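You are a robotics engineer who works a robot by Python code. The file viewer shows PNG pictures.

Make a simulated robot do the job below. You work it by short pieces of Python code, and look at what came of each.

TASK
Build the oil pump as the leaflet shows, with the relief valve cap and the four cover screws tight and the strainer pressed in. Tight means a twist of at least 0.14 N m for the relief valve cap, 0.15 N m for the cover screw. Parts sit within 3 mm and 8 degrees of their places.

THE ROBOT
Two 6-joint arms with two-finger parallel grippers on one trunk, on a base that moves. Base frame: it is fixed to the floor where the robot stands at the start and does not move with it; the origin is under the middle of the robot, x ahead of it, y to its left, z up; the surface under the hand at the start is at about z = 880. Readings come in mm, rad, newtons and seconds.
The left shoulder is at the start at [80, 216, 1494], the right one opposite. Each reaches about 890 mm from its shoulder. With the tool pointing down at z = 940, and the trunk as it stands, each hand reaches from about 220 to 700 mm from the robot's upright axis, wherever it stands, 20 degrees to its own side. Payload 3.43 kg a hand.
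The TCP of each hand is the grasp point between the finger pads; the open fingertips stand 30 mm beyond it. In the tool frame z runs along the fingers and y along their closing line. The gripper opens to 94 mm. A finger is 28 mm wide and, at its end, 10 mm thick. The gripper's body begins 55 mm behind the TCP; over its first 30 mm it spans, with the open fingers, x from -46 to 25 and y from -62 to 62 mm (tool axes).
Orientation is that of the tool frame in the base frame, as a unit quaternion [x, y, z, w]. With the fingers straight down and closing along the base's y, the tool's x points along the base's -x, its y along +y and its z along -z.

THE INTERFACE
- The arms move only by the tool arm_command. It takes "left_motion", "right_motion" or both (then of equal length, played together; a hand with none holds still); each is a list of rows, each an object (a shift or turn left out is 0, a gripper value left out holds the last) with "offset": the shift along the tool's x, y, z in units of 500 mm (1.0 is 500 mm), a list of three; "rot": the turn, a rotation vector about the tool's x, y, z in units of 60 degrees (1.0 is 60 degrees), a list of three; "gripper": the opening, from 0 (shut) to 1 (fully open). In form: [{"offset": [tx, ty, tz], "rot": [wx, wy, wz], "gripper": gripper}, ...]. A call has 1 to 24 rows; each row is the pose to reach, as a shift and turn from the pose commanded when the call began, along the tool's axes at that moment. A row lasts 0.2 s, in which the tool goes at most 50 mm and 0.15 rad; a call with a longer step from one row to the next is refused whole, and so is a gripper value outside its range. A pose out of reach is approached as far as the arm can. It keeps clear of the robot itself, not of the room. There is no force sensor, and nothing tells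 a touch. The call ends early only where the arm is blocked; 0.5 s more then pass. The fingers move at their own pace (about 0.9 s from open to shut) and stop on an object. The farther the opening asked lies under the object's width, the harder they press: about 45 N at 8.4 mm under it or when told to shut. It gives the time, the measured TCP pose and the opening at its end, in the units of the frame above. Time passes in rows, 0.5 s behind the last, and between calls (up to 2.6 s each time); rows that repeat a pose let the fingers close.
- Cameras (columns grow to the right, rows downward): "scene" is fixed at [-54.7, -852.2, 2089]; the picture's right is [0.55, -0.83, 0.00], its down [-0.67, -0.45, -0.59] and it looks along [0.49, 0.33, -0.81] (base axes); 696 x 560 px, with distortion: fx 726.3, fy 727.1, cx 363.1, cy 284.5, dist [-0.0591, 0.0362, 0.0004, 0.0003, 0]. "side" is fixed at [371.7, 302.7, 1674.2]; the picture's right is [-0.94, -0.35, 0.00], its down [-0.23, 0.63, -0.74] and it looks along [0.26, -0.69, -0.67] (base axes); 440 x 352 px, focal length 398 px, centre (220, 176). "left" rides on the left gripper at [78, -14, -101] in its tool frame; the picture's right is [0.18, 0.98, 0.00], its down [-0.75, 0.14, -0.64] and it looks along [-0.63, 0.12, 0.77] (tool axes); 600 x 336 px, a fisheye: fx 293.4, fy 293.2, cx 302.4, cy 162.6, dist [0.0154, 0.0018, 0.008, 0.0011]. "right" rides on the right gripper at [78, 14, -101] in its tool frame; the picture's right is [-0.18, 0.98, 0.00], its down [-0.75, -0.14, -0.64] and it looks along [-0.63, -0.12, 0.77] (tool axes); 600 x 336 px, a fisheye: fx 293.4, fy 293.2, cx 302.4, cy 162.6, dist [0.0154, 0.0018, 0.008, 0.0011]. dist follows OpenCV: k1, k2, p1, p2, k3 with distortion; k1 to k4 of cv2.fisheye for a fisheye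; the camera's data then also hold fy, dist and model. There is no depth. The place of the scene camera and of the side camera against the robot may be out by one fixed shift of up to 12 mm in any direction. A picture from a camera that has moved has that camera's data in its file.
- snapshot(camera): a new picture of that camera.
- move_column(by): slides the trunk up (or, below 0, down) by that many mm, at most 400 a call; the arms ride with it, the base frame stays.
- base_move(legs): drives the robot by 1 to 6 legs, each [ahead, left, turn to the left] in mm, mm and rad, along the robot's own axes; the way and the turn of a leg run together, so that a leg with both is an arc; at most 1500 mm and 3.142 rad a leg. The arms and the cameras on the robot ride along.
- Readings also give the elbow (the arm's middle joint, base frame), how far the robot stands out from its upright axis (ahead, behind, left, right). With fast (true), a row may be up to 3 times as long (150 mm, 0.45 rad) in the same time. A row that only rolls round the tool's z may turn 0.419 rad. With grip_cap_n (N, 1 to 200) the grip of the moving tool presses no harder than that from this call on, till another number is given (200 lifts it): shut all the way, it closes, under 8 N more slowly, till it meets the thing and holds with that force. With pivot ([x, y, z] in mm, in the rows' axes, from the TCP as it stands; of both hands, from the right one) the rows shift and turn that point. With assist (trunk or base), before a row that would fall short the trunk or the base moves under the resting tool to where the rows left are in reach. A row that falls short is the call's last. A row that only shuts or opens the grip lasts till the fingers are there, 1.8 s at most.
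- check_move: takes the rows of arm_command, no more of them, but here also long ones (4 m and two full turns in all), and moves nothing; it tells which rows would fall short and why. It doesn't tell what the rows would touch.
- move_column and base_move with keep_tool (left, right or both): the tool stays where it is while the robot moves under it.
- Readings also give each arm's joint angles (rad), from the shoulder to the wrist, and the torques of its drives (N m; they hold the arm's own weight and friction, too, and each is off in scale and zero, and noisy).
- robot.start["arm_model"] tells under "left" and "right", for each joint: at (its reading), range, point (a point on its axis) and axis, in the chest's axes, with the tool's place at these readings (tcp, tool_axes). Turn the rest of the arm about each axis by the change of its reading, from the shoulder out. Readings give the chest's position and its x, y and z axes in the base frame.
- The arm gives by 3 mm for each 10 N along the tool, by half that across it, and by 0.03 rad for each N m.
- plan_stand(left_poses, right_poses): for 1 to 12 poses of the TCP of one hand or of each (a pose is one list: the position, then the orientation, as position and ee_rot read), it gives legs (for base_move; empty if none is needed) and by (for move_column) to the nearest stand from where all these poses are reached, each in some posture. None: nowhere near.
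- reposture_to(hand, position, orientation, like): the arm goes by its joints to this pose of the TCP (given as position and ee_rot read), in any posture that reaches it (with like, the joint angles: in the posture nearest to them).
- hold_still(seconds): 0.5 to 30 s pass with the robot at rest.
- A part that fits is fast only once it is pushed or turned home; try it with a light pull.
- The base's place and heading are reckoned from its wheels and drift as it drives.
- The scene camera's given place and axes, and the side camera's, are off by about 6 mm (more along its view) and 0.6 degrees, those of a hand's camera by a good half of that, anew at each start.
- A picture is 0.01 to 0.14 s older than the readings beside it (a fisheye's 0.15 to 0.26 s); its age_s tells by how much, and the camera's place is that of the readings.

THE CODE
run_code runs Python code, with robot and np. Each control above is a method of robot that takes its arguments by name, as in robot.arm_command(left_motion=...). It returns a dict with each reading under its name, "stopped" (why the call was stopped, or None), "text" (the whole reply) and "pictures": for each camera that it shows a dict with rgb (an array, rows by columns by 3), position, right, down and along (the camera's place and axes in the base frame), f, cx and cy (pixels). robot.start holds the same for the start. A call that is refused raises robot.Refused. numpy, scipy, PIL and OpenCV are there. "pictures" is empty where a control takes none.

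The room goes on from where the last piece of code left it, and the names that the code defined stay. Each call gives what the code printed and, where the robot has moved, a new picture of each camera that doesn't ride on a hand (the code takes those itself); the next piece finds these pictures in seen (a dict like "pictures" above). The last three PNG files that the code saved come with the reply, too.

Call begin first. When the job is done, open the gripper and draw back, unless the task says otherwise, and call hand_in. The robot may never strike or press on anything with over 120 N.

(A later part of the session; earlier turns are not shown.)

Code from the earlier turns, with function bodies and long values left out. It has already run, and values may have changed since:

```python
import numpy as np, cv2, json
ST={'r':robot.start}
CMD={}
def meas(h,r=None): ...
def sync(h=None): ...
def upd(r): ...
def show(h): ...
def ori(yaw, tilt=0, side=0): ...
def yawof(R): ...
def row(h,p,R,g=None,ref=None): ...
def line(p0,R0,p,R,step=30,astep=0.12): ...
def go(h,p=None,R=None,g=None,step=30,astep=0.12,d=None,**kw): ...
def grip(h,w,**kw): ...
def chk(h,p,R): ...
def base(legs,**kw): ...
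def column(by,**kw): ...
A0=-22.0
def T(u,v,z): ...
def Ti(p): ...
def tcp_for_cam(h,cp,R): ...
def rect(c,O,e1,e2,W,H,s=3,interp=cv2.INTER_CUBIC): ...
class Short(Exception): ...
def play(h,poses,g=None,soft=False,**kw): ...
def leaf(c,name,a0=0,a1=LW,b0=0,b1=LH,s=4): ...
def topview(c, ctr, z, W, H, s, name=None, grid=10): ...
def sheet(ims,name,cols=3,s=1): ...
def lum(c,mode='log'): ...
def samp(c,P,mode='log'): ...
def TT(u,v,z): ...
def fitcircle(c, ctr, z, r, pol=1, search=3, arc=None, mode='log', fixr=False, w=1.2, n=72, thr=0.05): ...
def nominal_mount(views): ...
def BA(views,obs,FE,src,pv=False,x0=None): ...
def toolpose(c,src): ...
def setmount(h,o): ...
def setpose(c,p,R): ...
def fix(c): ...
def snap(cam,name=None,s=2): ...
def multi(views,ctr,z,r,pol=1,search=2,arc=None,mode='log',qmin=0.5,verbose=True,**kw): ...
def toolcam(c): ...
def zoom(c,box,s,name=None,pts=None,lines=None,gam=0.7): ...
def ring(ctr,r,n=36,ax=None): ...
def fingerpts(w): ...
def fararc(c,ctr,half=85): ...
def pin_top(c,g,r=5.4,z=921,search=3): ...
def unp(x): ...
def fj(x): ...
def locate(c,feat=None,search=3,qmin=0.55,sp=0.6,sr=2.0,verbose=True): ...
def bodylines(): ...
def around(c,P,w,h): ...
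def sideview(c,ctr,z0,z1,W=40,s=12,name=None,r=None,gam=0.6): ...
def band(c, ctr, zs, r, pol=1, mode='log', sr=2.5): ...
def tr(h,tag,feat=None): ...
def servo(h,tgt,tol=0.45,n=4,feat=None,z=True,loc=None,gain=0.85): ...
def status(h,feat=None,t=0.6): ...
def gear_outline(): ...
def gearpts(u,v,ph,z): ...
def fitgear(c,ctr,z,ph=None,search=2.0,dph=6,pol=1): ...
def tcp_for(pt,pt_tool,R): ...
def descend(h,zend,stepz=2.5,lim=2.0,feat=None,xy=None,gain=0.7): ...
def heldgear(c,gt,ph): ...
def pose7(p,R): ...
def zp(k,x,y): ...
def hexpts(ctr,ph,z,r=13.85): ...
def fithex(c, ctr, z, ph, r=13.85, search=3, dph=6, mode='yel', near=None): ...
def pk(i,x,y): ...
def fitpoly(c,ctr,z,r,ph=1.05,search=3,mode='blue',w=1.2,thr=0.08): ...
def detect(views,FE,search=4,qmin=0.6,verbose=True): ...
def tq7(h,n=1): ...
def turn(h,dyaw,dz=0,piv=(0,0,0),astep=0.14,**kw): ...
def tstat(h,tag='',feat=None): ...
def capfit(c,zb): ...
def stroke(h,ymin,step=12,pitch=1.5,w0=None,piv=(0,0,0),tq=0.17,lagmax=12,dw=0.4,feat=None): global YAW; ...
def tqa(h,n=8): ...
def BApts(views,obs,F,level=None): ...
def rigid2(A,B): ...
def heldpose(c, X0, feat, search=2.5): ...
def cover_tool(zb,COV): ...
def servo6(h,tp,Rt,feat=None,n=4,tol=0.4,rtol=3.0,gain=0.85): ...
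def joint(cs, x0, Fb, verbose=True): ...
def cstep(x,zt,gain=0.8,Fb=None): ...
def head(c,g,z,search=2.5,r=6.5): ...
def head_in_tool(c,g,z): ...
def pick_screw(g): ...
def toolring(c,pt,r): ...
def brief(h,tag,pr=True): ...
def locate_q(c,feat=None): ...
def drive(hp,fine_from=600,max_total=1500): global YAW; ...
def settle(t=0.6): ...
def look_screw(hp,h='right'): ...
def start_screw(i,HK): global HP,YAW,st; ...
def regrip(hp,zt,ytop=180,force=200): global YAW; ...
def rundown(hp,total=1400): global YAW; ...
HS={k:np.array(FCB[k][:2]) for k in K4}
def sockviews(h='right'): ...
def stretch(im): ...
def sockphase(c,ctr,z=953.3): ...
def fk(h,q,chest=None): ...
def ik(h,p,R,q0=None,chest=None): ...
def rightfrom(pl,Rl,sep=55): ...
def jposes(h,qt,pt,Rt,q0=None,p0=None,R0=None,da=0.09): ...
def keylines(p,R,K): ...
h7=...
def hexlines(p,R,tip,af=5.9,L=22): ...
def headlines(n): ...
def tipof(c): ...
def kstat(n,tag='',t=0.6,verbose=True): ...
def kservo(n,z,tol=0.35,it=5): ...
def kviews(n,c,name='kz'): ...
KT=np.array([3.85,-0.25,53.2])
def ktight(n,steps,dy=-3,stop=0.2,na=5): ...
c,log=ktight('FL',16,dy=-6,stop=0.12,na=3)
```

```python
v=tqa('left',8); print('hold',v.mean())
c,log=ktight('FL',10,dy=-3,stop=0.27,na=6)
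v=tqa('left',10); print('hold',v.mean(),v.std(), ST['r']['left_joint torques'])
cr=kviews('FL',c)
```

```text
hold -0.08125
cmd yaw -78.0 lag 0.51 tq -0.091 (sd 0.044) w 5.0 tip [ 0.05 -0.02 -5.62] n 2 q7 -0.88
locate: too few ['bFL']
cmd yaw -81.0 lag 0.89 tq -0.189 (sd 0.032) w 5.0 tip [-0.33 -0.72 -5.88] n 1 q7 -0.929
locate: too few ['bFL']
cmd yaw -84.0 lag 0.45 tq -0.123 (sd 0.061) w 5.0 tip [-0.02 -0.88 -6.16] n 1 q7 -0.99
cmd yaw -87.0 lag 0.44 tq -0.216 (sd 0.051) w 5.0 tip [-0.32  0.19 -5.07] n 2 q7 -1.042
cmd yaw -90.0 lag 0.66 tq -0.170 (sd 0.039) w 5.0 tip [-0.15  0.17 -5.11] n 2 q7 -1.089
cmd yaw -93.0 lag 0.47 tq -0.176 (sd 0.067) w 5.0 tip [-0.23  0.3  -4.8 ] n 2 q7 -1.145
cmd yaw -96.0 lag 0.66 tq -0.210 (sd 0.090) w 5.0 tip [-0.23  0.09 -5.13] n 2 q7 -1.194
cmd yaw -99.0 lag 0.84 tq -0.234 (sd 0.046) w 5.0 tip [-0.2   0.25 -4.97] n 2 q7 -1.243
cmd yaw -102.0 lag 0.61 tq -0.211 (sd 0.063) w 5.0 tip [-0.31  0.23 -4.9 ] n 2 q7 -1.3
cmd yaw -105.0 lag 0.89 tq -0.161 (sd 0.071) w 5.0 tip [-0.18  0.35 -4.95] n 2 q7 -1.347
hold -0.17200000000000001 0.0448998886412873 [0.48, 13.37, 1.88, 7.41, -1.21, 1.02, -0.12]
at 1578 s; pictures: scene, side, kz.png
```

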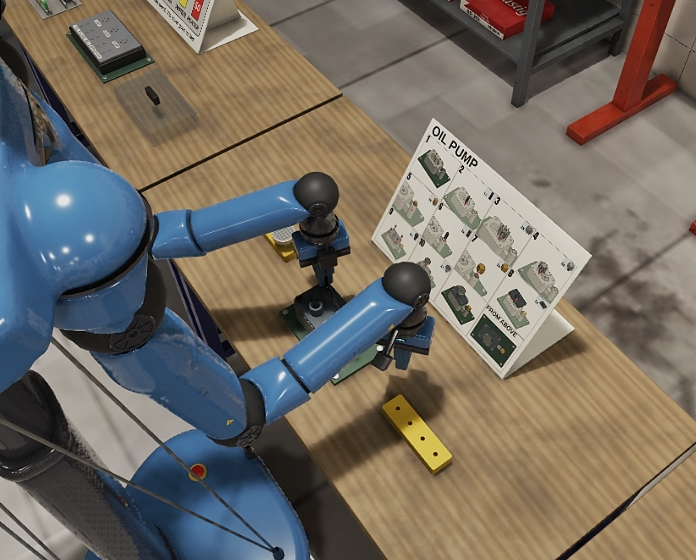

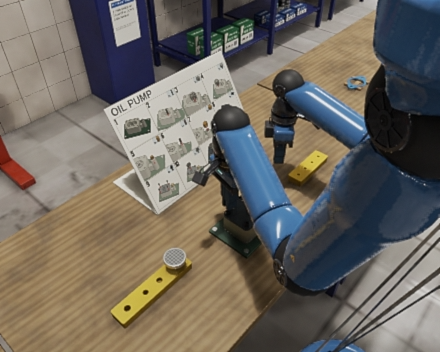

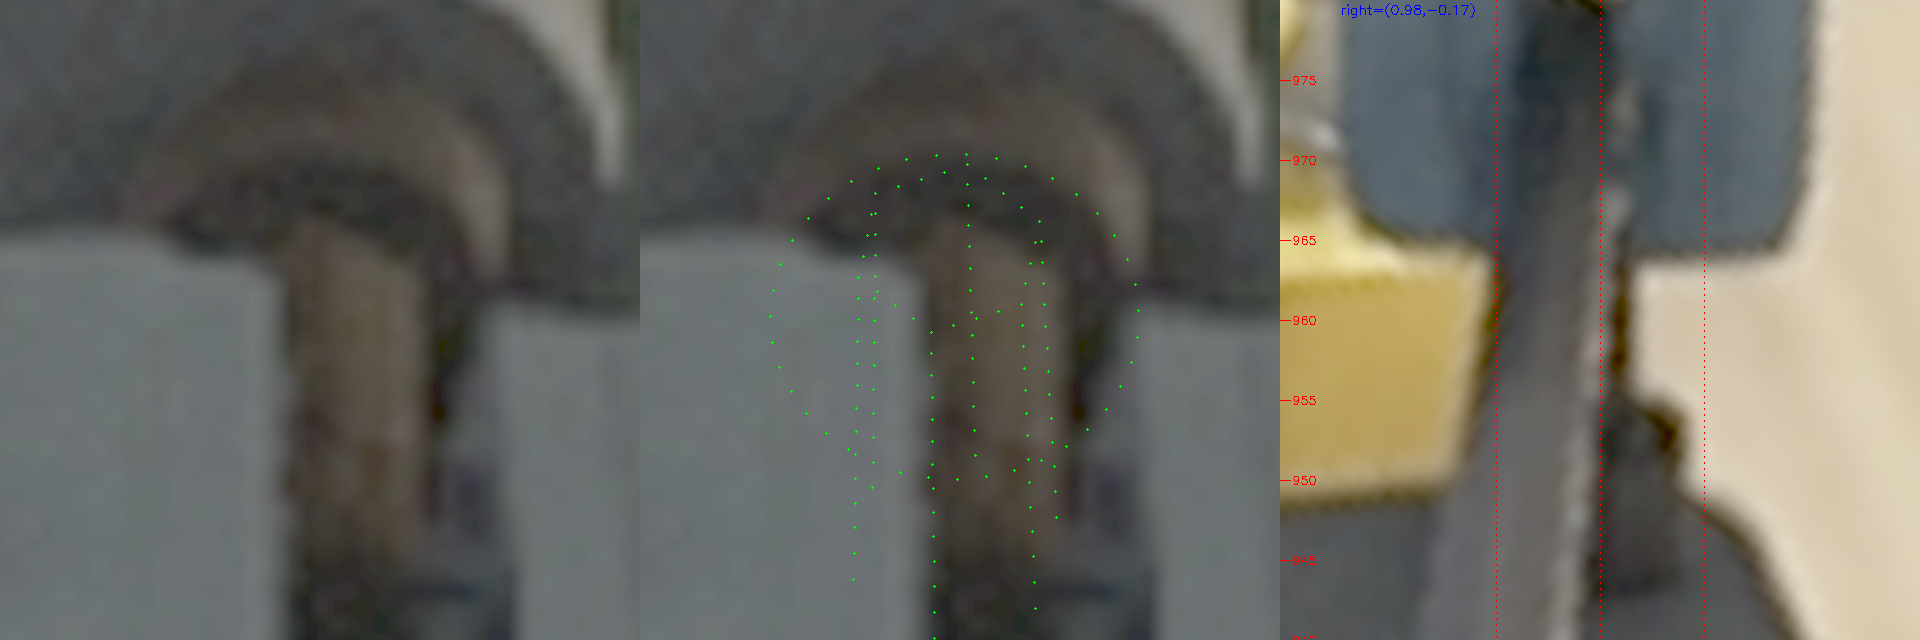

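```python
def tqall(h,n=6):
    v=[]
    for i in range(n): settle(0.5); v.append(ST['r'][h+'_joint torques'])
    return np.array(v).mean(0)
def sideforce(tq,z0=(-0.15,0.05)):
    # force that the hand exerts at the key tip, horizontal, from joints 5 and 6
    q=np.array(ST['r']['left_joint angles']); p,R,_=fk('left',q); t0=p+R.apply(KT); J=[]
    for j in (4,5):
        q2=q.copy(); q2[j]+=1e-4; p2,R2,_=fk('left',q2); J.append(Ti((p2+R2.apply(KT)-t0)/1e-4/1000)[:2])
    return np.linalg.solve(np.array(J),tq[[4,5]]-np.array(z0))
for i in range(3):
    tq=tqall('left',5); Fs=sideforce(tq); print(tq.round(2),'F',Fs)
    if np.linalg.norm(Fs)<2: break
    go('left',d=T(*(-Fs/9),0),soft=True)
def ktight(n,steps,dy=-3,stop=0.2,na=5):
    log=[]
    for i in range(steps):
        turn('left',dy,dz=dy*1.25/360,piv=KT); tq=tqall('left',na); r=ST['r']; Fs=sideforce(tq)
        lag=np.degrees(Ti((meas('left')[1]*CMD['left'][1].inv()).as_rotvec())[2]); dz=r['left_position'][2]-CMD['left'][0][2]
        print('cmd yaw %.1f lag %.2f tq %.3f w %.1f dz %.1f'%(yawof(CMD['left'][1])-A0,lag,tq[6],r['left_width'],dz),'F',Fs.round(1),'q7',r['left_joint angles'][6])
        log.append(tq[6])
        if -np.mean(log[-2:])>stop or -log[-1]>stop+0.05 or r['left_width']>6.2: break
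        if np.linalg.norm(Fs)>3: go('left',d=T(*(-Fs/12),0),soft=True)
    return log
log=ktight('FL',9,dy=-4,stop=0.28,na=6)
c=kstat('FL'); cr=kviews('FL',c)
```

```text
[ 0.19 13.29  1.74  7.13 -1.19  1.04 -0.2 ] F [5.33 2.03]
[-0.56 12.99  1.93  7.   -0.62  0.87 -0.22] F [3.7  0.26]
[-0.33 13.16  1.78  7.25 -0.63  0.87 -0.16] F [3.71 0.29]
cmd yaw -109.0 lag 0.80 tq -0.200 w 5.0 dz 0.6 F [ 0.4 -0.8] q7 -1.417
cmd yaw -113.0 lag 0.18 tq -0.285 w 5.1 dz 0.6 F [0.9 0.1] q7 -1.497
cmd yaw -117.0 lag 0.58 tq -0.277 w 5.0 dz 0.6 F [ 1.2 -0.3] q7 -1.56
 n 2 yaw -116.5 tip-head [ 0.03  0.27 -5.25] ray [0.71 2.75] true-cmd [ 2.   -1.12  1.19] meas z 0.6 w 5.0 tq [12.36  7.   -0.24  0.37 -0.32]
at 1598 s; pictures: scene, side, kz.png
```

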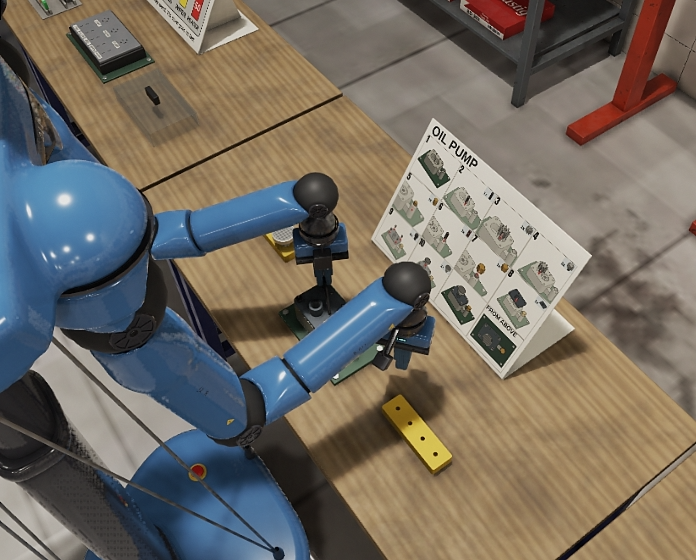

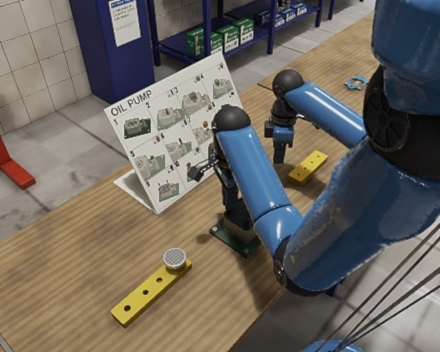

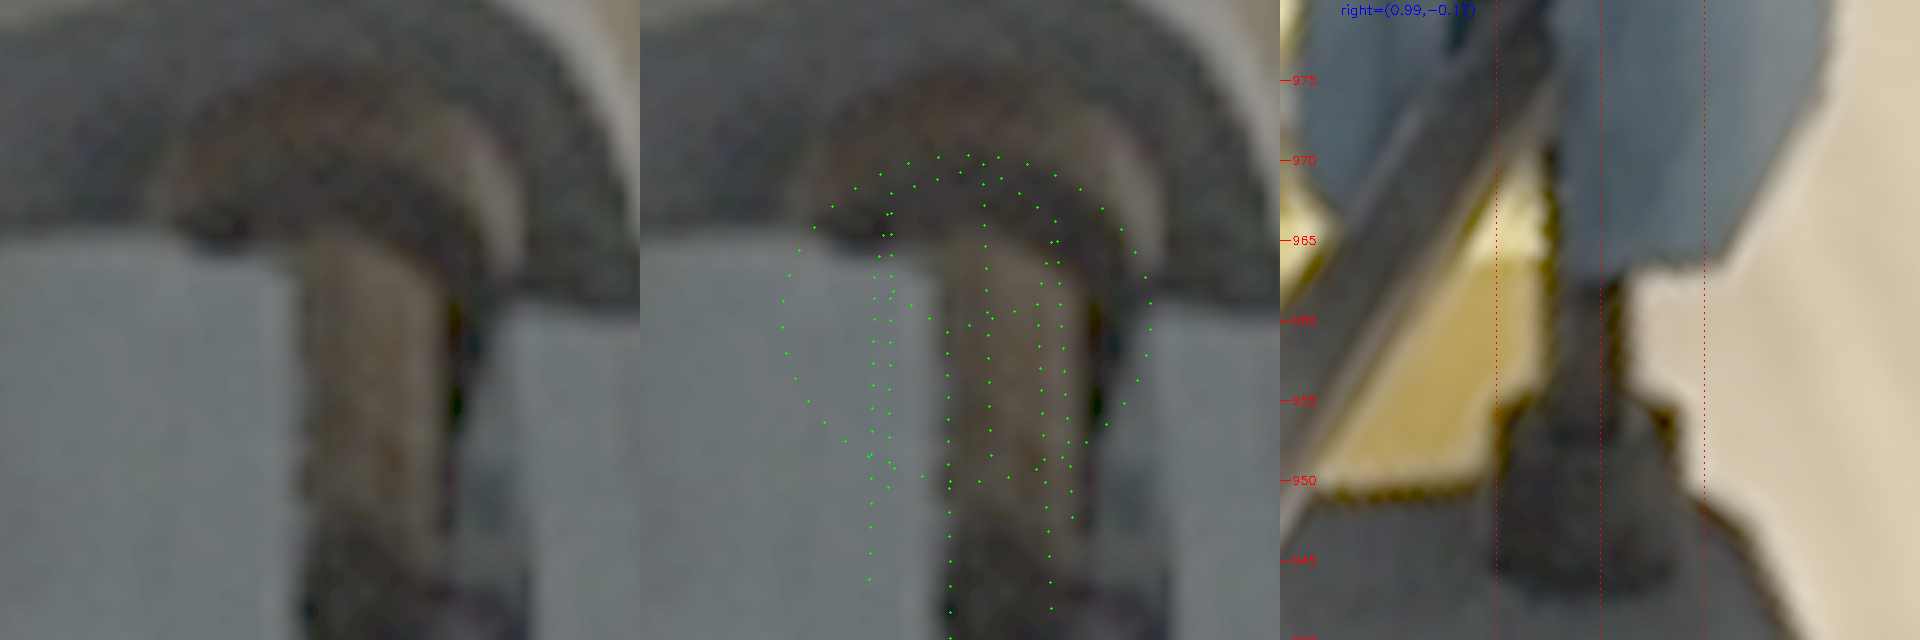

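```python
print('hold',tqall('left',8).round(3))
def kout(n):
    for i in range(3):
        turn('left',2.5,piv=KT); tq=tqall('left',4); print('back',tq[6].round(3),sideforce(tq).round(1))
        if tq[6]>-0.04: break
    turn('left',1.5,piv=KT)
    for d in (3,3,4):
        go('left',d=[0,0,d],step=1.5,soft=True); settle(0.5); r=ST['r']; print('up dz %.1f'%(r['left_position'][2]-CMD['left'][0][2]),r['left_joint torques'],r['left_width'])
        if r['left_position'][2]-CMD['left'][0][2]<-3: raise Exception('stuck')
    go('left',d=[0,0,5],step=3)
kout('FL'); c=kstat('FL')
R=ori(A0+0)
p0=Ti(CMD['left'][0]+CMD['left'][1].apply(KT))
turn('left',110,piv=KT,astep=0.2); settle(); c=kstat('FL')
a=zoom(c,(286,72,326,112),16,lines=hexlines(*c['pose'],KT,6),gam=0.6); b=zoom(h7,(286,72,326,112),16,lines=hexlines(*h7['pose'],KT,6),gam=0.6)
sheet([a,b,zoom(c,(226,20,386,180),4,gam=0.5)],'kz',3)
```

```text
hold [-1.17 11.93  1.76  6.54 -0.2   0.41 -0.22]
back 0.01 [0.6 0.1]
up dz 0.2 [-0.57, 12.68, 1.52, 6.7, -0.3, 0.15, 0.01] 5.0
up dz -0.2 [-0.7, 11.23, 2.06, 6.29, -0.27, 0.11, 0.02] 5.0
up dz 0.2 [-0.92, 11.91, 1.63, 6.76, -0.19, 0.03, -0.06] 5.0
 n 2 yaw -112.8 tip-head [-0.14  0.41  8.23] ray [-0.93 -3.55] true-cmd [ 1.83 -0.98 -0.32] meas z -0.7 w 5.0 tq [12.21  6.44 -0.23  0.16  0.02]
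 n 4 yaw -3.0 tip-head [-1.13  0.42 10.66] ray [4.   1.22] true-cmd [ 0.84 -0.97  2.11] meas z 2.0 w 5.0 tq [11.95  6.96 -0.17  0.05  0.07]
at 1614 s; pictures: scene, side, kz.png
```

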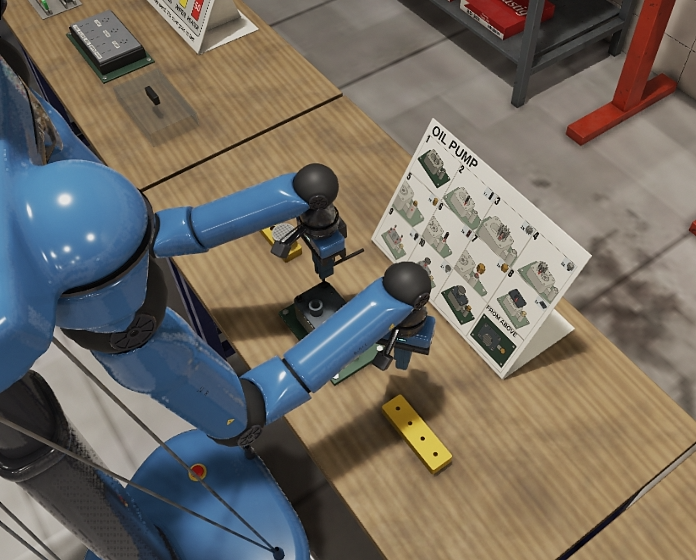

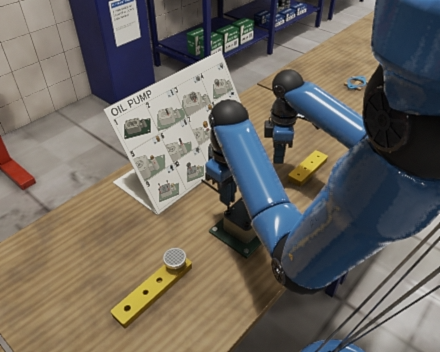

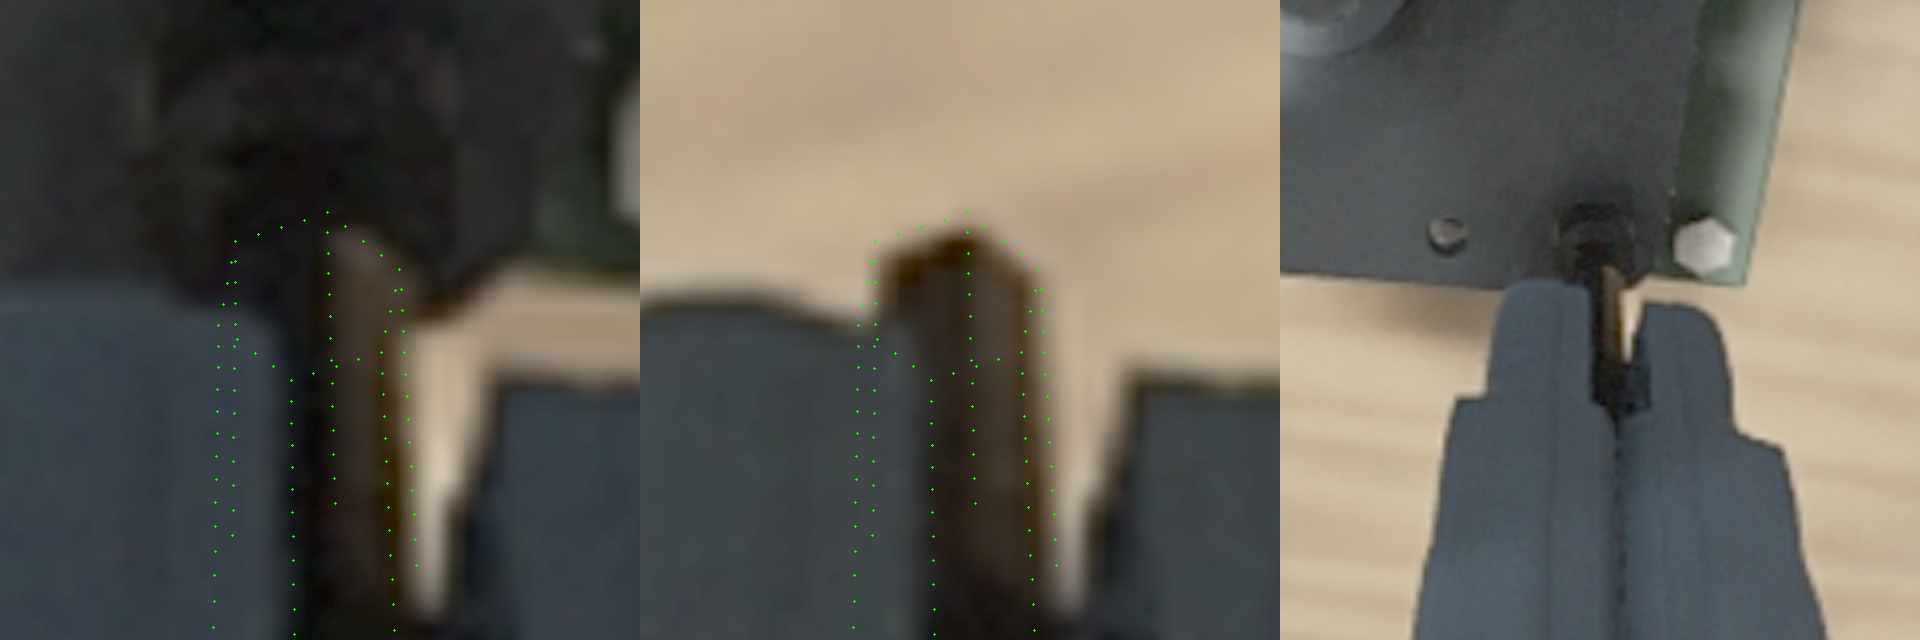

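```python
go('right',T(668,-365,985),ori(A0+30),step=20)
TC=np.array([0.7,-1.3,0.7])   # true - commanded, free air
def ktip(pt,yaw,step=15):
    R=ori(A0+yaw); go('left',T(*tcp_for(np.array(pt,float)-TC,KT,R)),R,step=step)
ktip([HS['FR'][0],HS['FR'][1],966],15)
ktip([HS['NR'][0]+14,HS['NR'][1]+3,966],32)
c=kstat('NR'); print(sockphase(c,HS['NR']))
im=topview(c,HS['NR'],953.3,22,22,28,grid=0); im=stretch(im) if 'stretch' in globals() else im
sheet([im,c['rgb']],'kz',2)
```

```text
n 2 yaw 32.3 tip-head [15.94  2.23 12.65] ray [20.29  6.54] true-cmd [ 2.64 -2.07  0.65] meas z 1.1 w 5.0 tq [11.97  6.92 -0.28  0.16  0.04]
[  0.26 -13.5   -0.4   -0.8 ]
at 1618 s; pictures: scene, side, kz.png
```

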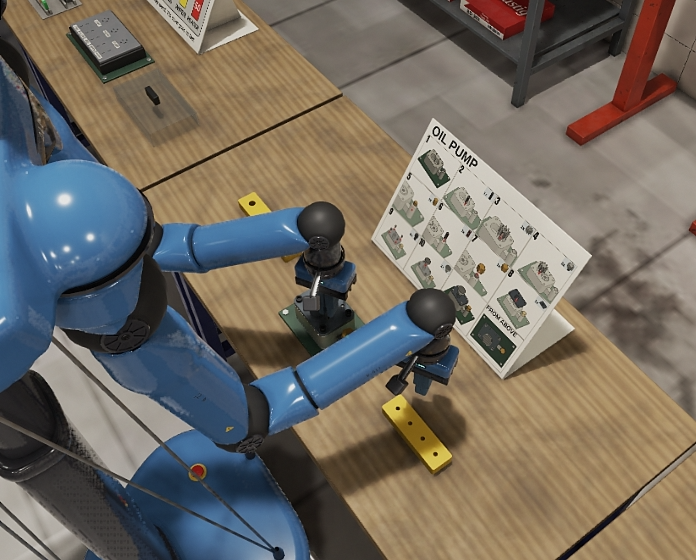

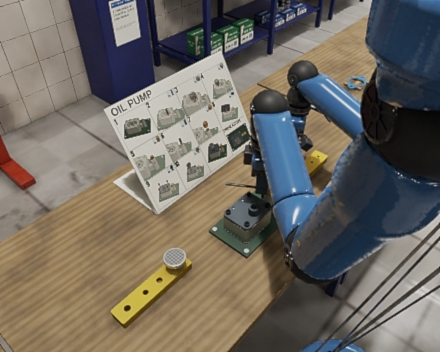

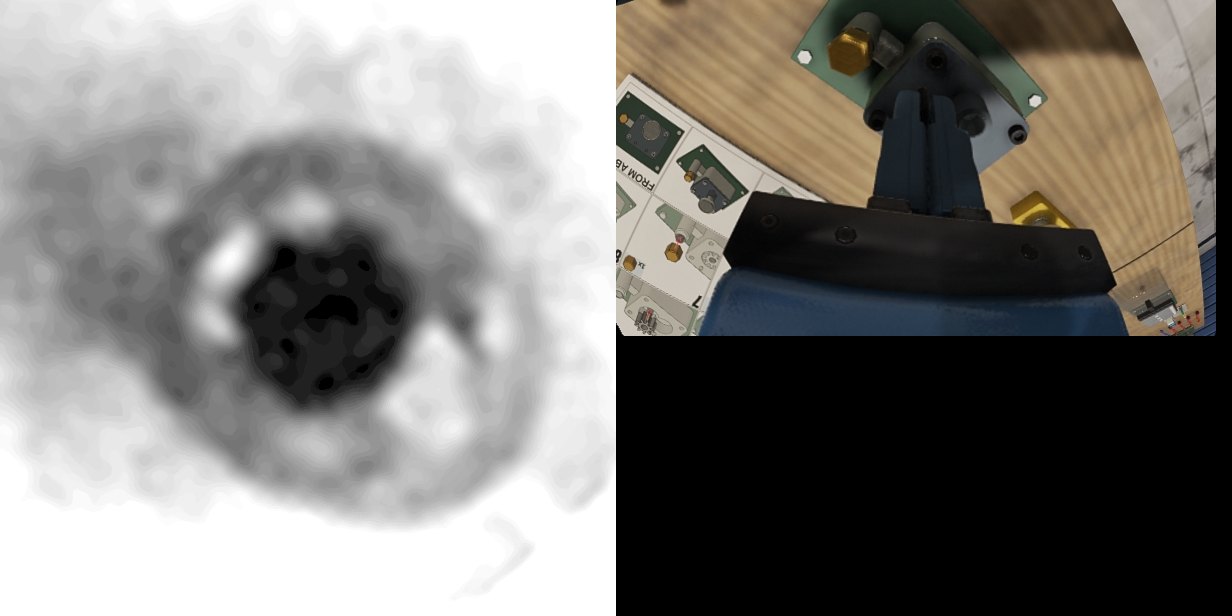

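```python
def kservo(n,z,off=(0,0),tol=0.35,it=5,gain=0.7):
    for i in range(it):
        c=kstat(n,'servo'); e=c['e']-[off[0],off[1],z]
        if c['n']<2 or (np.hypot(*e[:2])<tol and abs(e[2])<1.0) or i==it-1: return c
        go('left',d=T(*(-e*(gain if np.linalg.norm(e)<3 else 0.95))),step=4)
def cmdz(): return (CMD['left'][0]+CMD['left'][1].apply(KT))[2]-953.3
def kdown(n,off=(0,0),lim=2.6):
    # lower in small steps; stops when held up or 4 mm deep
    for i in range(10):
        go('left',d=[0,0,-1.3],step=1.3,soft=True); c=kstat(n,'down')
        dz=ST['r']['left_position'][2]-CMD['left'][0][2]
        if c['e'][2]<-3.8 or (dz>lim-0.4 and c['e'][2]-cmdz()>lim): break
        if c['e'][2]>0.8 and c['n']>=2:
            e=c['e'][:2]-off
            if np.hypot(*e)>0.3: go('left',d=T(*(-e*0.6),0),soft=True)
    return c
ktip([HS['NR'][0]-1,HS['NR'][1],960],32,step=6)
c=kservo('NR',2.5,off=(-0.3,-0.5)); cr=kviews('NR',c)
```

```text
servo n 2 yaw 32.3 tip-head [ 1.24 -1.25  7.21] ray [3.72 1.21] true-cmd [ 2.94 -2.55  1.21] meas z 0.7 w 5.0 tq [11.74  6.4  -0.15  0.02 -0.07]
servo n 2 yaw 32.2 tip-head [-0.9  -0.27  2.71] ray [0.03 0.65] true-cmd [ 2.26 -2.28  1.19] meas z 1.5 w 5.0 tq [11.82  6.31 -0.17  0.13  0.03]
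servo n 2 yaw 32.2 tip-head [-0.63 -0.3   1.94] ray [0.04 0.35] true-cmd [ 2.11 -2.15  0.56] meas z 0.4 w 5.0 tq [12.06  6.49 -0.18  0.05 -0.02]
servo n 2 yaw 32.3 tip-head [-0.55 -0.47  2.8 ] ray [0.42 0.48] true-cmd [ 1.96 -2.19  1.04] meas z 1.7 w 5.0 tq [12.32  7.01 -0.13  0.1  -0.01]
at 1623 s; pictures: scene, side, kz.png
```

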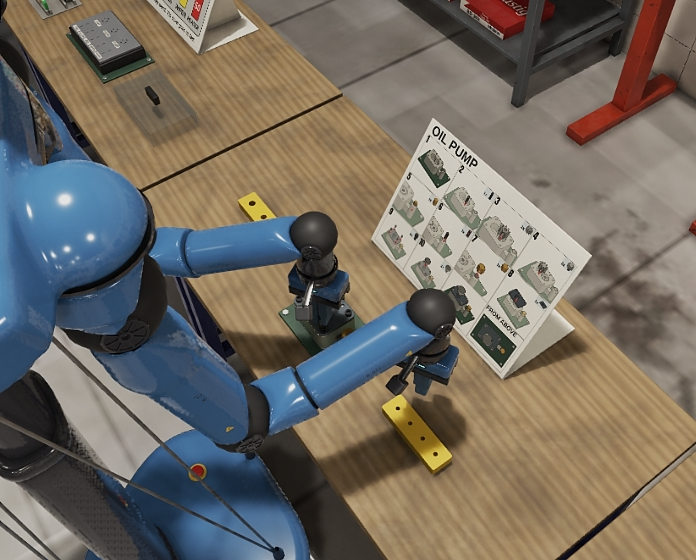

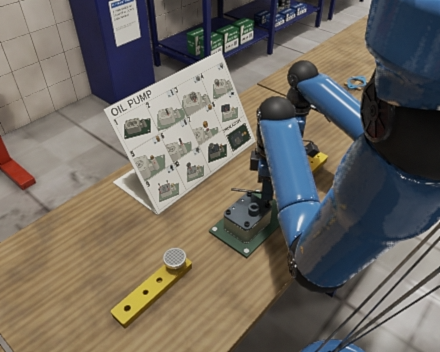

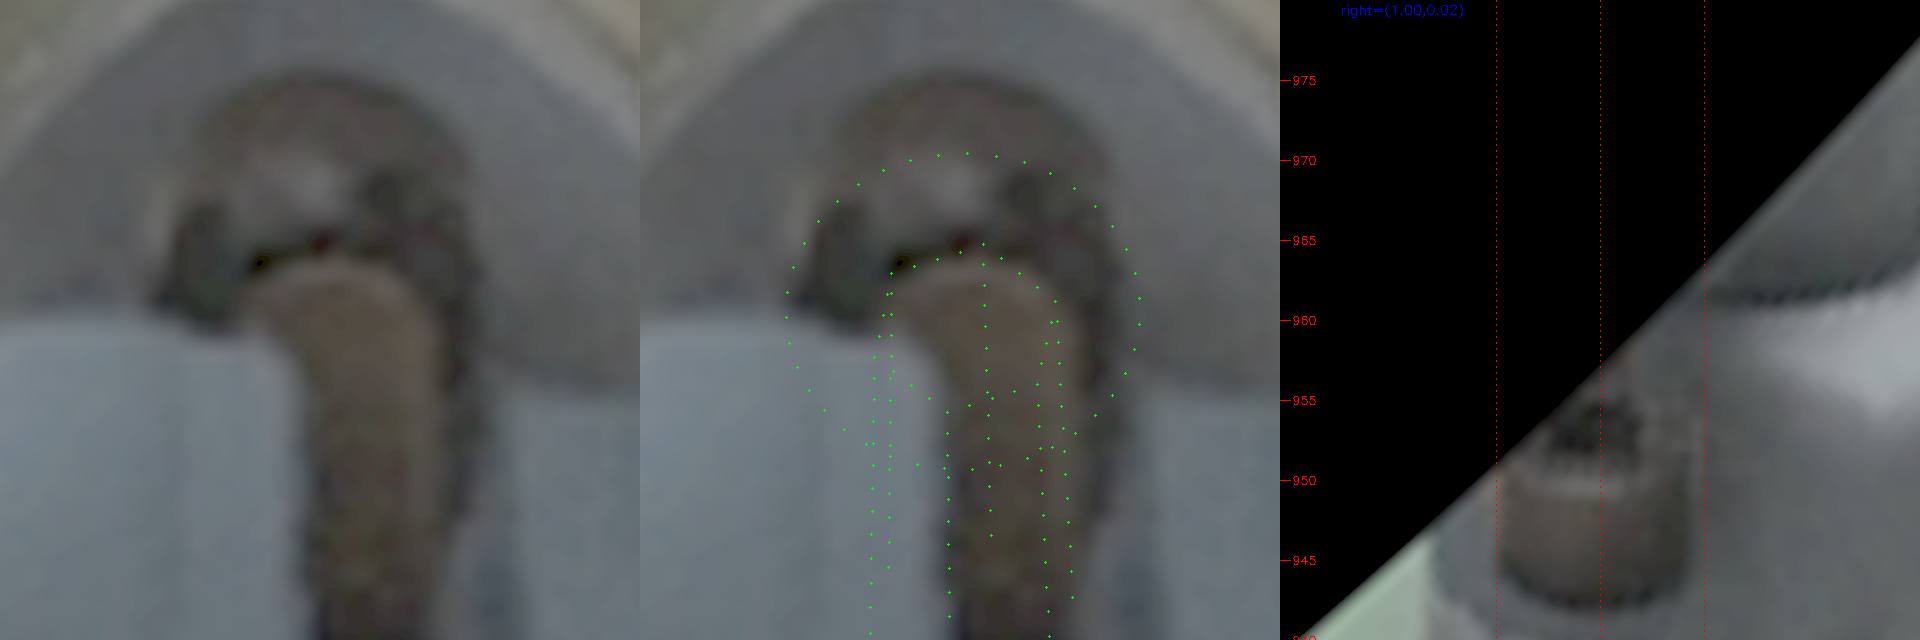

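```python
go('right',T(668,-350,985),ori(A0+48),step=20)
c=kdown('NR',off=(-0.3,-0.5)); cr=kviews('NR',c)
```

```text
down n 2 yaw 32.2 tip-head [-0.28  0.81  1.99] ray [0.4  1.49] true-cmd [ 2.23 -0.9   1.52] meas z 2.1 w 5.0 tq [11.91  6.88 -0.19  0.11  0.03]
down n 2 yaw 32.2 tip-head [-0.05 -0.23 -0.46] ray [-0.21 -0.39] true-cmd [ 2.47 -1.15  0.37] meas z 0.8 w 5.0 tq [11.71  6.95 -0.26  0.09 -0.01]
down n 2 yaw 32.3 tip-head [ 0.16 -0.39 -1.76] ray [-0.45 -0.98] true-cmd [ 2.68 -1.31  0.38] meas z -0.4 w 5.0 tq [11.47  6.83 -0.1   0.04  0.01]
down n 2 yaw 32.3 tip-head [ 0.05 -0.45 -2.97] ray [-0.99 -1.46] true-cmd [ 2.57 -1.38  0.46] meas z -0.1 w 5.0 tq [ 9.83  5.46  0.39 -0.9   0.02]
down n 2 yaw 32.3 tip-head [ 0.12 -0.45 -4.13] ray [-1.31 -1.85] true-cmd [ 2.64 -1.37  0.6 ] meas z 0.9 w 5.0 tq [ 9.99  5.84 -0.12 -0.45 -0.02]
at 1631 s; pictures: scene, side, kz.png
```

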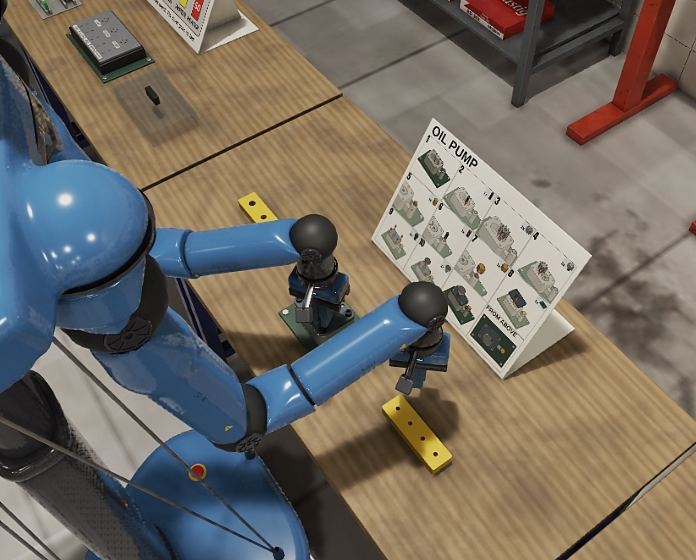

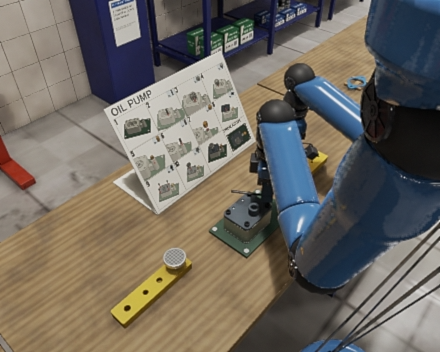

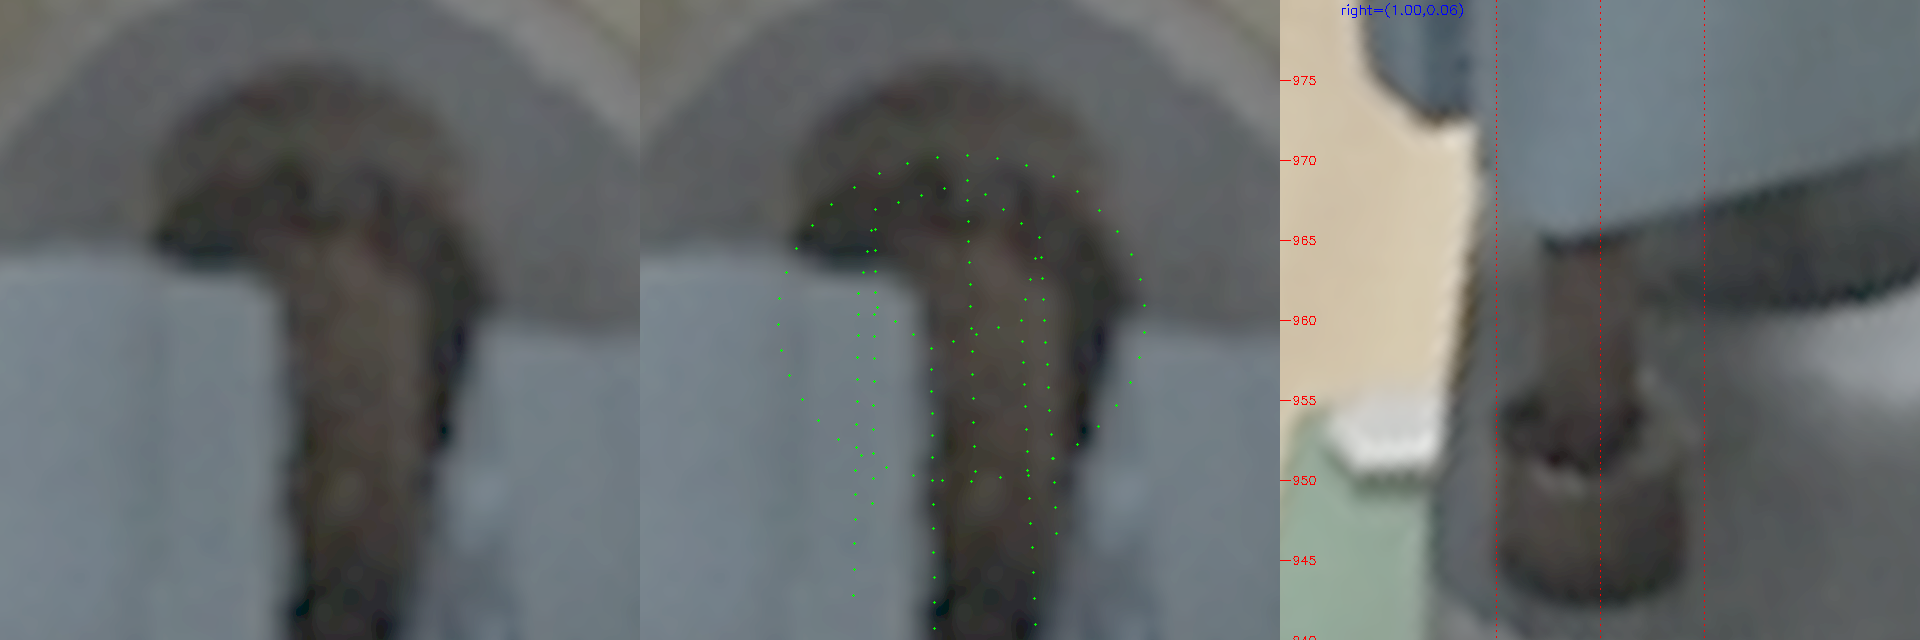

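```python
go('left',d=[0,0,-1.5],step=1.5,soft=True); c=kstat('NR')
log=ktight('NR',16,dy=-7,stop=0.15,na=4)
c=kstat('NR')
if -np.mean(log[-2:])>0.12 and c['e'][2]<-3: log=ktight('NR',12,dy=-4,stop=0.28,na=6)
c=kstat('NR'); cr=kviews('NR',c)
```

```text
n 2 yaw 32.3 tip-head [ 0.06 -0.27 -5.02] ray [-1.7  -1.95] true-cmd [ 2.58 -1.19  1.22] meas z 1.0 w 5.0 tq [ 8.9   5.61 -0.06 -0.78 -0.03]
cmd yaw 25.0 lag 0.55 tq -0.038 w 5.0 dz 0.8 F [-3.4  0.2] q7 1.143
cmd yaw 18.0 lag 0.56 tq -0.040 w 5.0 dz 0.7 F [-3.5  2.5] q7 1.018
cmd yaw 11.0 lag 0.56 tq -0.030 w 5.0 dz 0.6 F [-1.8  1.7] q7 0.899
cmd yaw 4.0 lag 0.39 tq -0.058 w 5.0 dz 0.0 F [-1.8  1.9] q7 0.775
cmd yaw -3.0 lag 0.40 tq -0.080 w 5.0 dz 0.1 F [-2.9 -0.2] q7 0.654
cmd yaw -10.0 lag 0.68 tq -0.110 w 5.0 dz 0.6 F [-1.6 -1.3] q7 0.539
cmd yaw -17.0 lag 0.46 tq -0.080 w 5.0 dz 0.6 F [-2.7 -0.6] q7 0.412
cmd yaw -24.0 lag 0.72 tq -0.138 w 5.0 dz -0.1 F [-0.9 -1.8] q7 0.298
cmd yaw -31.0 lag 0.79 tq -0.195 w 5.0 dz -0.0 F [-0.7 -2.3] q7 0.18
 n 3 yaw -30.2 tip-head [-0.25 -0.36 -5.54] ray [-2.83  0.5 ] true-cmd [ 1.69 -1.06  0.92] meas z -0.0 w 5.0 tq [10.59  5.79  0.38  0.34 -0.11]
cmd yaw -35.0 lag 0.79 tq -0.152 w 5.0 dz -0.0 F [-1.  -2.1] q7 0.108
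cmd yaw -39.0 lag 0.74 tq -0.195 w 5.0 dz -0.0 F [-0.9 -1.8] q7 0.037
cmd yaw -43.0 lag 0.42 tq -0.187 w 5.0 dz -0.0 F [-1.1 -2. ] q7 -0.037
cmd yaw -47.0 lag 0.86 tq -0.262 w 5.0 dz 1.0 F [-1.  -2.4] q7 -0.099
cmd yaw -51.0 lag 0.66 tq -0.240 w 5.0 dz 1.0 F [-0.6 -2.2] q7 -0.171
cmd yaw -55.0 lag 0.81 tq -0.283 w 5.0 dz 1.1 F [-0.5 -2.3] q7 -0.237
cmd yaw -59.0 lag 1.14 tq -0.323 w 5.0 dz 1.1 F [-0.4 -2.1] q7 -0.304
 n 3 yaw -58.0 tip-head [-0.42 -0.23 -5.16] ray [-2.11  1.55] true-cmd [ 1.53 -0.94  1.39] meas z 1.1 w 5.0 tq [12.46  7.65  0.44  0.34 -0.24]
at 1682 s; pictures: scene, side, kz.png
```

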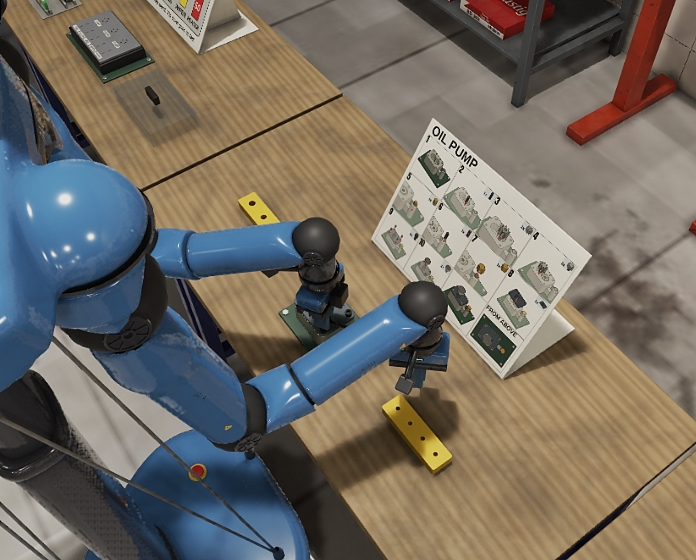

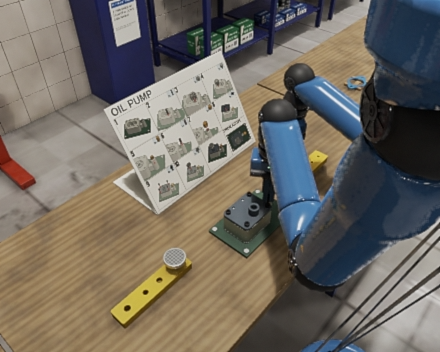

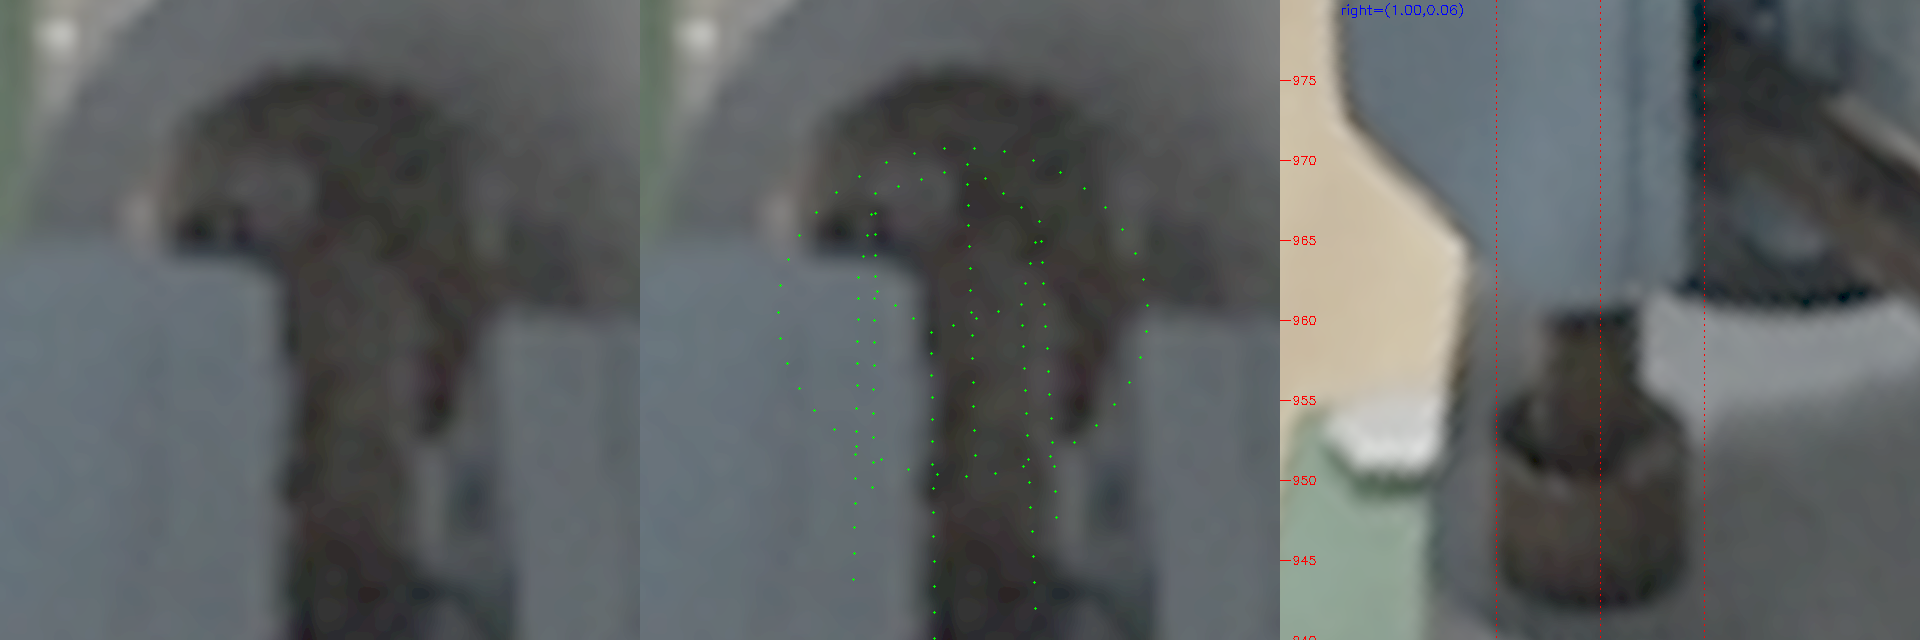

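```python
kout('NR')
TC=np.array([1.2,-1.4,0.7])
turn('left',42,piv=KT,astep=0.2)
ktip([HS['FR'][0]+12,HS['FR'][1]-2,966],-12)
c=kstat('FR'); print(sockphase(c,HS['FR']))
cr=locate(snap('right'))
sheet([stretch(topview(k,HS['FR'],953.3,22,22,28,grid=0)) for k in (c,cr)]+[c['rgb']],'kz',3)
```

```text
back 0.02 [-0.4 -2.3]
up dz -1.4 [-1.36, 12.65, 1.51, 6.83, -0.09, 0.33, 0.01] 5.0
up dz 1.2 [-0.47, 11.76, 1.85, 6.09, -0.17, 0.07, -0.03] 5.0
up dz 2.5 [-0.65, 11.91, 2.42, 6.62, -0.23, 0.03, -0.01] 5.0
 n 3 yaw -12.0 tip-head [13.34 -1.28 12.64] ray [19.45 -1.28] true-cmd [ 2.54 -0.68  0.64] meas z 1.3 w 5.0 tq [14.76  6.43 -0.17  0.15 -0.04]
[ 0.25 22.5   0.2  -0.2 ]
locate: too few ['bNR']
at 1694 s; pictures: scene, side, kz.png
```

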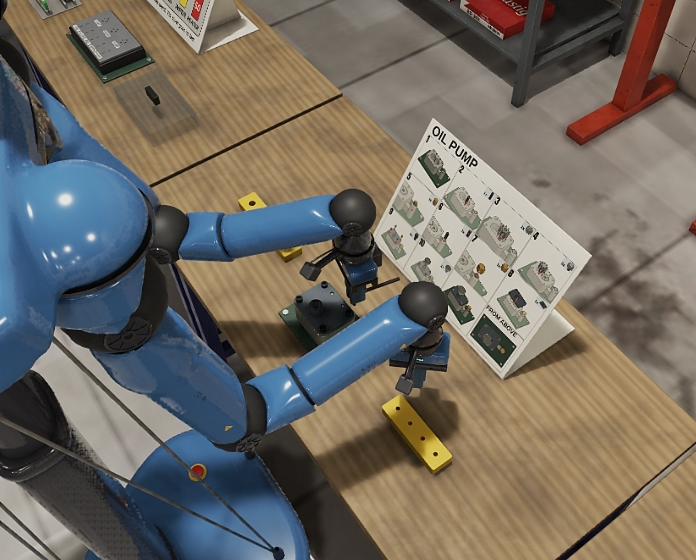

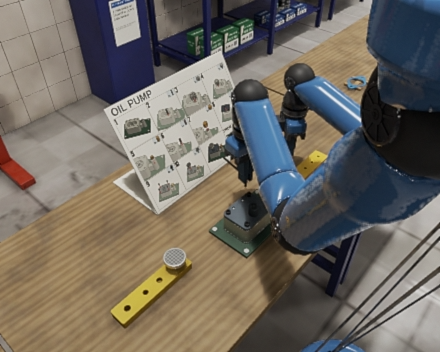

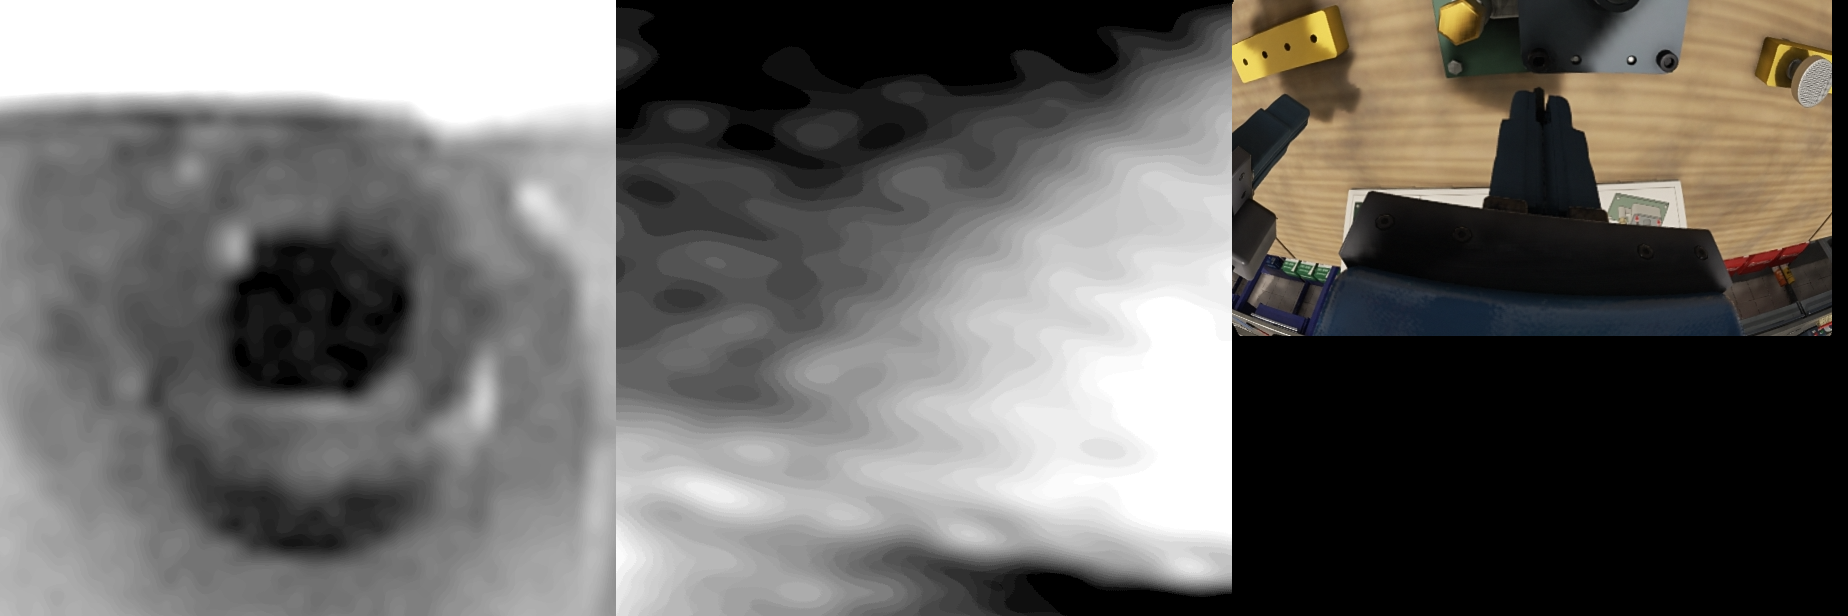

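```python
go('right',T(712,-355,985),ori(A0+40),step=20)
turn('left',47,piv=KT,astep=0.2)
TC=np.array([2.0,-1.4,0.7])
ktip([HS['FR'][0],HS['FR'][1],959],35,step=6)
c=kservo('FR',2.5,off=(0,-0.1))
c=kdown('FR',off=(0,-0.1)); cr=kviews('FR',c)
```

```text
servo n 3 yaw 34.9 tip-head [0.33 2.19 6.4 ] ray [2.44 4.45] true-cmd [2.33 0.79 1.4 ] meas z 1.4 w 5.0 tq [13.92  6.98 -0.16  0.09 -0.03]
servo n 3 yaw 35.0 tip-head [ 0.13 -0.66  2.59] ray [0.98 0.25] true-cmd [2.45 0.12 1.29] meas z 1.9 w 5.0 tq [13.48  6.86 -0.2   0.08 -0.03]
servo n 3 yaw 35.0 tip-head [ 0.1  -0.46  1.84] ray [0.7  0.19] true-cmd [ 2.5  -0.08  0.6 ] meas z 1.6 w 5.0 tq [13.98  6.71 -0.21  0.1   0.07]
servo n 3 yaw 34.9 tip-head [ 0.27 -0.53  2.56] ray [1.12 0.37] true-cmd [ 2.75 -0.4   0.86] meas z 0.9 w 5.0 tq [13.45  7.09 -0.15  0.08  0.09]
servo n 3 yaw 35.0 tip-head [-0.79 -0.93  1.92] ray [-0.16 -0.25] true-cmd [ 1.88 -1.1   0.26] meas z -0.8 w 5.0 tq [13.56  6.87 -0.24  0.11 -0.03]
down n 3 yaw 35.0 tip-head [-0.63 -0.89  1.53] ray [-0.13 -0.35] true-cmd [ 2.03 -1.06  1.18] meas z 0.8 w 5.0 tq [13.72  6.5  -0.22  0.09  0.02]
down n 3 yaw 34.9 tip-head [-1.1  -0.41 -0.69] ray [-1.33 -0.66] true-cmd [ 1.19 -1.06  0.25] meas z 0.0 w 5.0 tq [13.03  6.19 -0.16  0.03  0.1 ]
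down n 3 yaw 35.0 tip-head [-0.16 -0.29 -1.28] ray [-0.58 -0.74] true-cmd [ 2.12 -0.94  0.97] meas z 0.6 w 5.0 tq [11.24  5.93 -0.34 -0.13 -0.02]
down n 3 yaw 35.0 tip-head [-0.22 -0.28 -1.21] ray [-0.62 -0.71] true-cmd [ 2.07 -0.93  2.33] meas z 1.9 w 5.0 tq [10.88  5.11 -0.27 -0.27  0.01]
down n 3 yaw 35.0 tip-head [-0.08 -0.33 -3.68] ray [-1.29 -1.63] true-cmd [ 2.21 -0.98  1.16] meas z 1.0 w 5.0 tq [11.12  5.57 -0.2  -0.55  0.01]
down n 3 yaw 35.0 tip-head [-0.07 -0.27 -4.42] ray [-1.53 -1.83] true-cmd [ 2.22 -0.92  1.72] meas z 2.3 w 5.0 tq [11.03  6.02 -0.26 -0.44  0.05]
at 1709 s; pictures: scene, side, kz.png
```

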